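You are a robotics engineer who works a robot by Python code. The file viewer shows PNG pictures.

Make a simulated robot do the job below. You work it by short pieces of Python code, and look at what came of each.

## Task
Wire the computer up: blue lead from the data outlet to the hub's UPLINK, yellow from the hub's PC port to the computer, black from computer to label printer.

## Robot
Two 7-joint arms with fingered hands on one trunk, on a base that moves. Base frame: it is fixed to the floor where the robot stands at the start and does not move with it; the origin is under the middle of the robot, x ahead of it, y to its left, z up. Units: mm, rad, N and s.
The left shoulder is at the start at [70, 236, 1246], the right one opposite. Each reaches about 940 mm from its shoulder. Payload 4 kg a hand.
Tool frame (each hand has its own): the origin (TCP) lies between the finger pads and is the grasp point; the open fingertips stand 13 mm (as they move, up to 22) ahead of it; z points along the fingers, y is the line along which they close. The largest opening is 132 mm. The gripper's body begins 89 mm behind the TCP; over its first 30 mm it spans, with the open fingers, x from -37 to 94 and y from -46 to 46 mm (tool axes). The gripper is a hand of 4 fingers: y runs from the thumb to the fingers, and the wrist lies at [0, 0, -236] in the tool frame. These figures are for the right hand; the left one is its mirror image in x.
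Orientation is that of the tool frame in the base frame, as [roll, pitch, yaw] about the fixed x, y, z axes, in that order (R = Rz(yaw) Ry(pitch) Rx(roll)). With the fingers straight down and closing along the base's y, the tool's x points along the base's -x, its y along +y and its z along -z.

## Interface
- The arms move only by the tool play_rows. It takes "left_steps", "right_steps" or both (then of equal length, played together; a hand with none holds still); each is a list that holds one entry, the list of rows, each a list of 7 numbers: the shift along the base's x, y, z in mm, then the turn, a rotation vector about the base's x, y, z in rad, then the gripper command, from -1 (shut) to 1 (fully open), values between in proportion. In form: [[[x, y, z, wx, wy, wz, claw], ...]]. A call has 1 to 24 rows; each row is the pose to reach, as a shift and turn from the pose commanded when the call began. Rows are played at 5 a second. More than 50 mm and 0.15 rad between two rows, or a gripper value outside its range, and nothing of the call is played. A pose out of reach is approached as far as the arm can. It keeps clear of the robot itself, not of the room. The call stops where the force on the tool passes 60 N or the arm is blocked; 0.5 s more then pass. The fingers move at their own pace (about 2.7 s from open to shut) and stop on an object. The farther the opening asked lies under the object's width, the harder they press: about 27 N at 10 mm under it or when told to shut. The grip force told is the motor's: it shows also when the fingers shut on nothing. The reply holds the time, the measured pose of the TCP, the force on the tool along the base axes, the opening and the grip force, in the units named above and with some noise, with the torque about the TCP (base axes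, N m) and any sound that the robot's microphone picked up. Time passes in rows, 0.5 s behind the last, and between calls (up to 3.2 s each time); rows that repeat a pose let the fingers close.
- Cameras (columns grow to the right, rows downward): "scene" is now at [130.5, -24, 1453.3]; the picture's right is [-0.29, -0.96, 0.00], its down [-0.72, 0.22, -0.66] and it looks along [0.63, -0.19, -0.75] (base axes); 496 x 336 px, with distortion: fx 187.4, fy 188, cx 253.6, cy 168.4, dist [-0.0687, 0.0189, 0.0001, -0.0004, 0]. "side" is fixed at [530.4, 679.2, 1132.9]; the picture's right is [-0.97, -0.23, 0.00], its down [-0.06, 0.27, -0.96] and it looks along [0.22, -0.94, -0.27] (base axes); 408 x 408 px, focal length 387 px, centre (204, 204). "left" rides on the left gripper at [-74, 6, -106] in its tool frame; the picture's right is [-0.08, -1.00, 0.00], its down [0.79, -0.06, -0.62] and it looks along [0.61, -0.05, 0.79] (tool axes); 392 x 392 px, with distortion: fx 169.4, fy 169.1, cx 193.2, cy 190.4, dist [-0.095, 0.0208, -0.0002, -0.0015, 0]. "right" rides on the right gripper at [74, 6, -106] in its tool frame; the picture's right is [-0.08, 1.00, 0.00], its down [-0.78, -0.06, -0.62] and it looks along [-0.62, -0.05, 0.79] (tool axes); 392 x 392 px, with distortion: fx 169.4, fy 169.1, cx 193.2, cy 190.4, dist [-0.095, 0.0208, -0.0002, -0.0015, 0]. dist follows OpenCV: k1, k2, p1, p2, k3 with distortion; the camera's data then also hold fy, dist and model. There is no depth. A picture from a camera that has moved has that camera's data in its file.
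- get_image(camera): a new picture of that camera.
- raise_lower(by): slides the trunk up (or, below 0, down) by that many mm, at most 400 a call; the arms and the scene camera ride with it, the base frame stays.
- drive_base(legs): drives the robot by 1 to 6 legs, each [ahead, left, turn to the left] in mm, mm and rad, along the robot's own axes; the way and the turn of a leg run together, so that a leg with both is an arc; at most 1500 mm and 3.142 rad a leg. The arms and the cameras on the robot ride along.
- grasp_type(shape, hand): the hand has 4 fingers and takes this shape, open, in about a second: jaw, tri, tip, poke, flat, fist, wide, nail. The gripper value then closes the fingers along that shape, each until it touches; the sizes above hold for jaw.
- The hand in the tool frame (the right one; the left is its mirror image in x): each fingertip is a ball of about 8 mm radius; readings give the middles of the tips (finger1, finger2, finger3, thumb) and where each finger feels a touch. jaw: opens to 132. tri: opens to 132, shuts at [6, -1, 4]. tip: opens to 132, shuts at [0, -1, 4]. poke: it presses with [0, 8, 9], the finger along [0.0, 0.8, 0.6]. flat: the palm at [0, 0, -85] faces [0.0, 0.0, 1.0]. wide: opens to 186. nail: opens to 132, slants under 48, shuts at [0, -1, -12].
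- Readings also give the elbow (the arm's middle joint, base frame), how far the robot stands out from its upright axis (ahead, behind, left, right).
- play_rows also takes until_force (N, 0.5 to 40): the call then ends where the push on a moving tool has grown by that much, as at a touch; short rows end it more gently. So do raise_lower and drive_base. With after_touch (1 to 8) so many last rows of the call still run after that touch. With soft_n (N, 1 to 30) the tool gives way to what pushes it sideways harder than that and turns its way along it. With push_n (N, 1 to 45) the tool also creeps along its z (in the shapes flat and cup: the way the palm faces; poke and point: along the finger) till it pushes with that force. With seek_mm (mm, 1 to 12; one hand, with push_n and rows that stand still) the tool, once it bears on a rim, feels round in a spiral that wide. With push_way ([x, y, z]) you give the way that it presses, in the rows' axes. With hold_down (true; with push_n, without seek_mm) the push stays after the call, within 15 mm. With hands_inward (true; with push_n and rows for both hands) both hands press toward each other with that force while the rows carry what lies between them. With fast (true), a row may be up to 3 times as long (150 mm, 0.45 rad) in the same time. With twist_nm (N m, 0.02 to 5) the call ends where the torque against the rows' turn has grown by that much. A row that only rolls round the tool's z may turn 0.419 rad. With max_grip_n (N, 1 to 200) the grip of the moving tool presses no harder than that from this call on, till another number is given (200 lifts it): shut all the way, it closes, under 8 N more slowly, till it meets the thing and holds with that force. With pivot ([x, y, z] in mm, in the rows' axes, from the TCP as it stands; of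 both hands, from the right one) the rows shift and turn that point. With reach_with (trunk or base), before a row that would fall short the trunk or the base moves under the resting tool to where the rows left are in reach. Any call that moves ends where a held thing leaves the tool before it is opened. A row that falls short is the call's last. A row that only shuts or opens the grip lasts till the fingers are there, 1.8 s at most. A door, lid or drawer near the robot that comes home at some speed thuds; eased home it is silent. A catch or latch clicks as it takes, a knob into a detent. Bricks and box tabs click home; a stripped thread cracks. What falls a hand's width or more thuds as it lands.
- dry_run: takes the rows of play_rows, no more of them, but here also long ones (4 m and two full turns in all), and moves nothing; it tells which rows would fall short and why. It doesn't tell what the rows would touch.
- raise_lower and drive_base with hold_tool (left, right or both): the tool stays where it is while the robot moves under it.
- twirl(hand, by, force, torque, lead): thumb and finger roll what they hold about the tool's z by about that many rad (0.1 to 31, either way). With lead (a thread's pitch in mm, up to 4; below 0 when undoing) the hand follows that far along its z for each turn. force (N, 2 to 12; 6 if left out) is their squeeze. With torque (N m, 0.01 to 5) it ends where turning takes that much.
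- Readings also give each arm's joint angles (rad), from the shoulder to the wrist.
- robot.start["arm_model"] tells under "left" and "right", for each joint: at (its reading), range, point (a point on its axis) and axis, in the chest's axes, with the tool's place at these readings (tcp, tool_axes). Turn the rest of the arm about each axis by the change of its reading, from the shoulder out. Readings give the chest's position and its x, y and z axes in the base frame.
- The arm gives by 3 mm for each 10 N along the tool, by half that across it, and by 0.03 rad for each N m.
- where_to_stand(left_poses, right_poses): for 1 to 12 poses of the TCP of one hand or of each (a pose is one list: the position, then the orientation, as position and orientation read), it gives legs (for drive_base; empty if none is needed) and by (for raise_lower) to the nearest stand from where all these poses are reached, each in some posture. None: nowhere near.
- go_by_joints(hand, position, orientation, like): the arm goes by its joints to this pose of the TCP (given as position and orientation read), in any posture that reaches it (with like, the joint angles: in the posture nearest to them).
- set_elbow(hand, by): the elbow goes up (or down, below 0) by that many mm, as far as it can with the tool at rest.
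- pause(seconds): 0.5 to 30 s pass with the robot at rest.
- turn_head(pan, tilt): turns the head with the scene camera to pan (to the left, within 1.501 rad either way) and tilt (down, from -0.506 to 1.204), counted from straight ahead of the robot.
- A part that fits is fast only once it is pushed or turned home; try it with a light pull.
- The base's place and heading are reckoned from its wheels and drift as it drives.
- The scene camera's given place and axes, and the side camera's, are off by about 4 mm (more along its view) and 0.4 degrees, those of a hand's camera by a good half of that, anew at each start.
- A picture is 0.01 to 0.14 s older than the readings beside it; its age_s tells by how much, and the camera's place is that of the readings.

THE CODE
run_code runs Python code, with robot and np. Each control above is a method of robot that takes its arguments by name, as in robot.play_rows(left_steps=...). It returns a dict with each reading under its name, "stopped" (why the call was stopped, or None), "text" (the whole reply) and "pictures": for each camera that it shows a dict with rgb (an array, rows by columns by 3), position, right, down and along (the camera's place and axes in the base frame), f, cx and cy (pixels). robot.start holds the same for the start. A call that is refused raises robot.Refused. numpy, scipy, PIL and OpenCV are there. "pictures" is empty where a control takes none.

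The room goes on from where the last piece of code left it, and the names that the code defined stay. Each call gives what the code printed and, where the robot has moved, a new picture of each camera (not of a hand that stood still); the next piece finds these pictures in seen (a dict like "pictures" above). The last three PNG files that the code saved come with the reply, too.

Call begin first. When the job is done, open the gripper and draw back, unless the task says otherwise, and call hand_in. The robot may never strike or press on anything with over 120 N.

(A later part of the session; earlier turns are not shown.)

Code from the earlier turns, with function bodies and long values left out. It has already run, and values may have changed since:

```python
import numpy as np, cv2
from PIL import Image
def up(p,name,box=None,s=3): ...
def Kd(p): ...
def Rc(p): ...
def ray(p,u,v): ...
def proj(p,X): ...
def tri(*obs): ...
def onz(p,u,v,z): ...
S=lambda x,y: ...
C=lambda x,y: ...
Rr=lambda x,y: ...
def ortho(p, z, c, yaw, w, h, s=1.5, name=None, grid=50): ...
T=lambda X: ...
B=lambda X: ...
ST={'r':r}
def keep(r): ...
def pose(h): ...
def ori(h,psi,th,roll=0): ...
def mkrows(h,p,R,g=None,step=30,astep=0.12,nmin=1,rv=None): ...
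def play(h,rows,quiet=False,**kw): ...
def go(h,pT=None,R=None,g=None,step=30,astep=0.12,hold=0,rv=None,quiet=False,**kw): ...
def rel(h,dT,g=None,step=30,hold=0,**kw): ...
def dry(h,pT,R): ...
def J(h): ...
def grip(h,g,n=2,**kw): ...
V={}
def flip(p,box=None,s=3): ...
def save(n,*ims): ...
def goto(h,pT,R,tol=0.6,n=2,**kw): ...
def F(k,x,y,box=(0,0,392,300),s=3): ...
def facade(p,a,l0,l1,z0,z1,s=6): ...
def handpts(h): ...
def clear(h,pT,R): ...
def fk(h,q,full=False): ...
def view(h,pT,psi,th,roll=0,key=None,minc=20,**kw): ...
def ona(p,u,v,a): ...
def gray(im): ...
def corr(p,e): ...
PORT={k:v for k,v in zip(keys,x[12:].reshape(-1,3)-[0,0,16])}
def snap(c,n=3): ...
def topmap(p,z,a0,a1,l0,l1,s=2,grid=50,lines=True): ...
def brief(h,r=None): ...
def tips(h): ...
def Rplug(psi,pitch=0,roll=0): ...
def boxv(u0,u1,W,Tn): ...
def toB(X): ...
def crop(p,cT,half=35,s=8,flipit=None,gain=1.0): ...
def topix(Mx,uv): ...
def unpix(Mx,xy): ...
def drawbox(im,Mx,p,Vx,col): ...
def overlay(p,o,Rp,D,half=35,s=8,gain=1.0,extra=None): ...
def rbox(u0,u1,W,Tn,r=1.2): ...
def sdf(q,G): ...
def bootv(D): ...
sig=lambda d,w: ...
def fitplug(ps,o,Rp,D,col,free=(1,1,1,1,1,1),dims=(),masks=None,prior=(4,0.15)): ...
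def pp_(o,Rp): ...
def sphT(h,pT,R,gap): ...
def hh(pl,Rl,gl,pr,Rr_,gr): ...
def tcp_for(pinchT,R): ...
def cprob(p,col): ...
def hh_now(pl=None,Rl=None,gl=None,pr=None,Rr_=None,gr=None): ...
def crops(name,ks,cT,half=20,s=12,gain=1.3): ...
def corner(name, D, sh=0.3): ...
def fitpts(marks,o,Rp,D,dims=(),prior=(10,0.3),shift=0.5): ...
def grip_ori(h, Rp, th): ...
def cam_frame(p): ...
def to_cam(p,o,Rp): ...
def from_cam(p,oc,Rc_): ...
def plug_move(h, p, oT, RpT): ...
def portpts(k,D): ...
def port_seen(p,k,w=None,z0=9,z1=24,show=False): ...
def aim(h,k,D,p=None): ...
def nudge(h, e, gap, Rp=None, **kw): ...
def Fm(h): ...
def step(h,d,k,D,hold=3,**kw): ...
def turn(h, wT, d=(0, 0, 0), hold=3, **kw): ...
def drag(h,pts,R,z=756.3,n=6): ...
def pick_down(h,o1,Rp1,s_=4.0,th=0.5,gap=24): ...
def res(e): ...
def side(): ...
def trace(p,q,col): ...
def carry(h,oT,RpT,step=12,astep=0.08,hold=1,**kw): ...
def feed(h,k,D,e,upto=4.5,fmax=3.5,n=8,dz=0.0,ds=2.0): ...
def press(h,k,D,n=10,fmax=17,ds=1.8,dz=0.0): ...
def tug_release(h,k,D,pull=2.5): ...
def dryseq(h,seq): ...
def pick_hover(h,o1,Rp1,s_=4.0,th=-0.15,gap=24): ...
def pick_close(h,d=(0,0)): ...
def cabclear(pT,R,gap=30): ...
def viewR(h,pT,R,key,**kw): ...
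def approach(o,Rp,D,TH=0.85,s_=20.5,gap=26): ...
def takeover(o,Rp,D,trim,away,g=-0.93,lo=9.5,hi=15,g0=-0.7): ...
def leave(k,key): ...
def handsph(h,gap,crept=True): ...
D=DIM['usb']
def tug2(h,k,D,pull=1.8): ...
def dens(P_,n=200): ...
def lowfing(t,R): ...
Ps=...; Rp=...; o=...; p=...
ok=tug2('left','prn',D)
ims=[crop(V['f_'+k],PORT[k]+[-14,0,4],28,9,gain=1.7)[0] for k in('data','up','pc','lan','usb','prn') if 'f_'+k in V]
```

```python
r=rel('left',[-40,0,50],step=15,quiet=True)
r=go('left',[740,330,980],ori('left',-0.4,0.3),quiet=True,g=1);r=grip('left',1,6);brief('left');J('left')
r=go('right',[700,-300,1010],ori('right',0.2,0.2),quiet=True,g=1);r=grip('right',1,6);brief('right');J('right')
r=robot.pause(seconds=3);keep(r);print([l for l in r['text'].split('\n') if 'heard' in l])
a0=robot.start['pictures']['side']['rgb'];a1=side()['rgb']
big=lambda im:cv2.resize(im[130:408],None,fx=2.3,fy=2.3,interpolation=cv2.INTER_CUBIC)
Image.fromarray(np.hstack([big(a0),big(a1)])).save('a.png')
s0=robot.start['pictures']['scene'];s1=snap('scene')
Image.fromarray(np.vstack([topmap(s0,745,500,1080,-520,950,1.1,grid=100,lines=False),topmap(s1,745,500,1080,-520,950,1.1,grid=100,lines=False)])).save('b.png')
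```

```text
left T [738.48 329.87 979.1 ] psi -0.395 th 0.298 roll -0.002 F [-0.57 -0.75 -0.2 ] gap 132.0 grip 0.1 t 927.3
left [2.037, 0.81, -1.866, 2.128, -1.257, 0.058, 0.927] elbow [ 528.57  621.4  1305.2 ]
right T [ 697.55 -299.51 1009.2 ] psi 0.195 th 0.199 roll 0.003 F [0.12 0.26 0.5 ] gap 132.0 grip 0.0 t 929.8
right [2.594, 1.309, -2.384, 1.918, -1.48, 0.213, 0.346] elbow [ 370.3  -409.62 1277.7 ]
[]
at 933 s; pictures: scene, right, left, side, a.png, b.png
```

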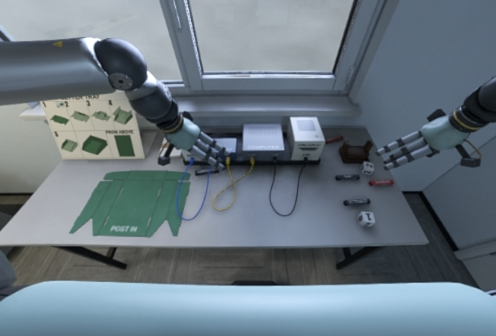

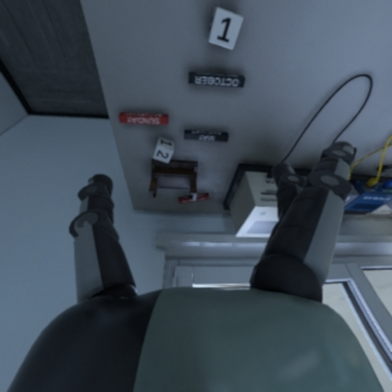

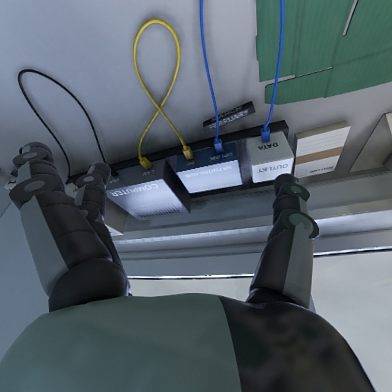

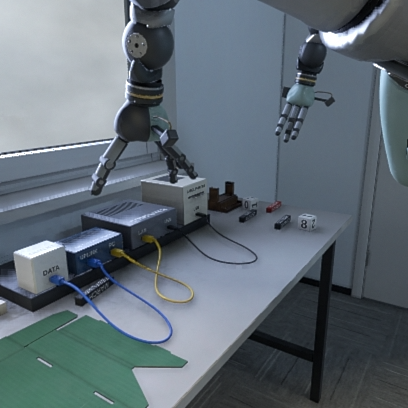

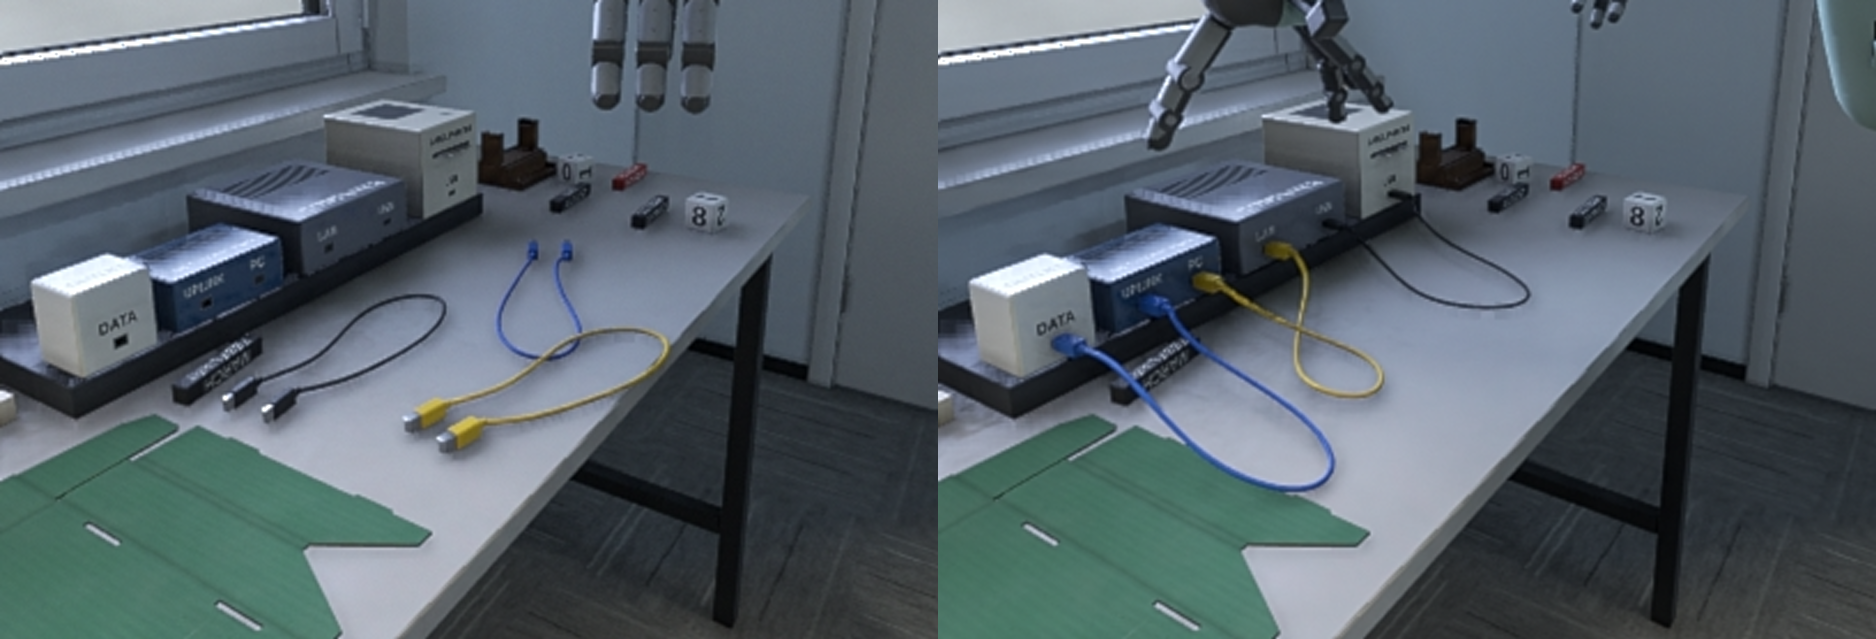

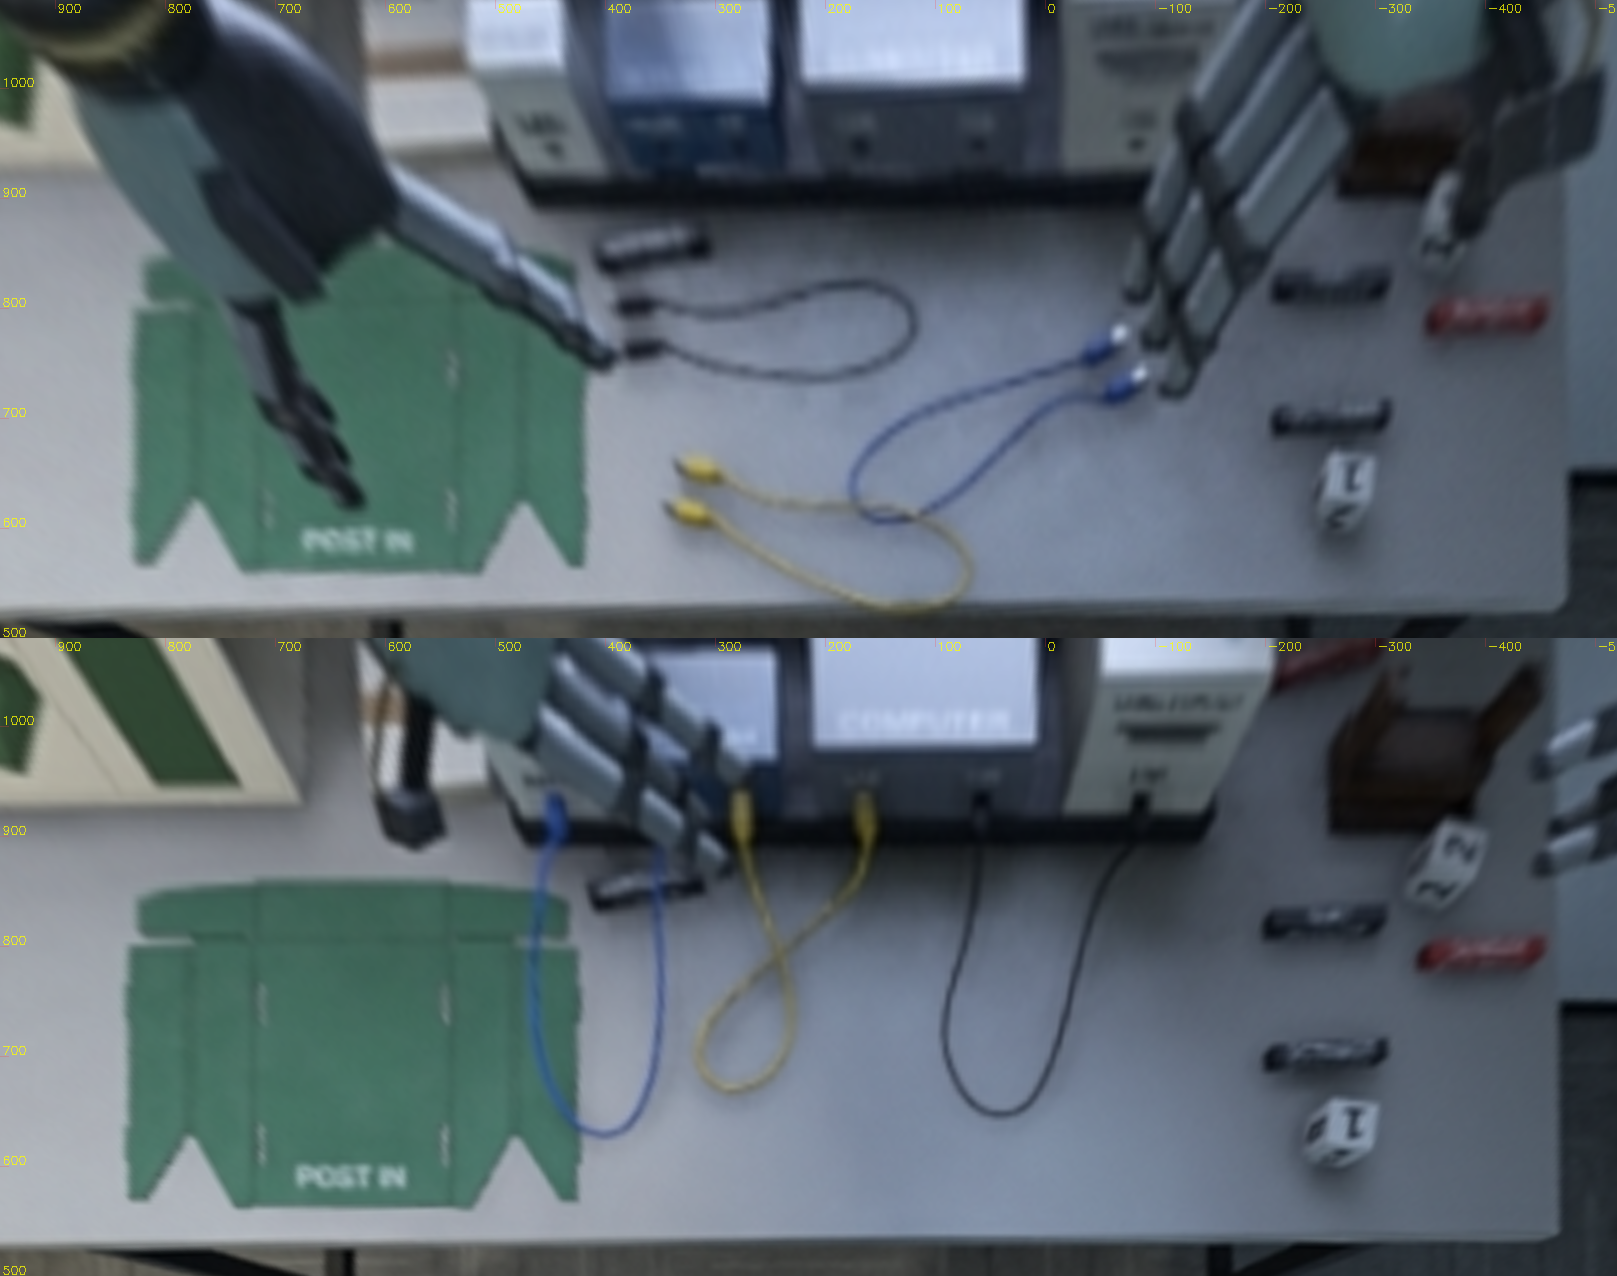

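Request:
hand_in()

```text
Handed in.
```

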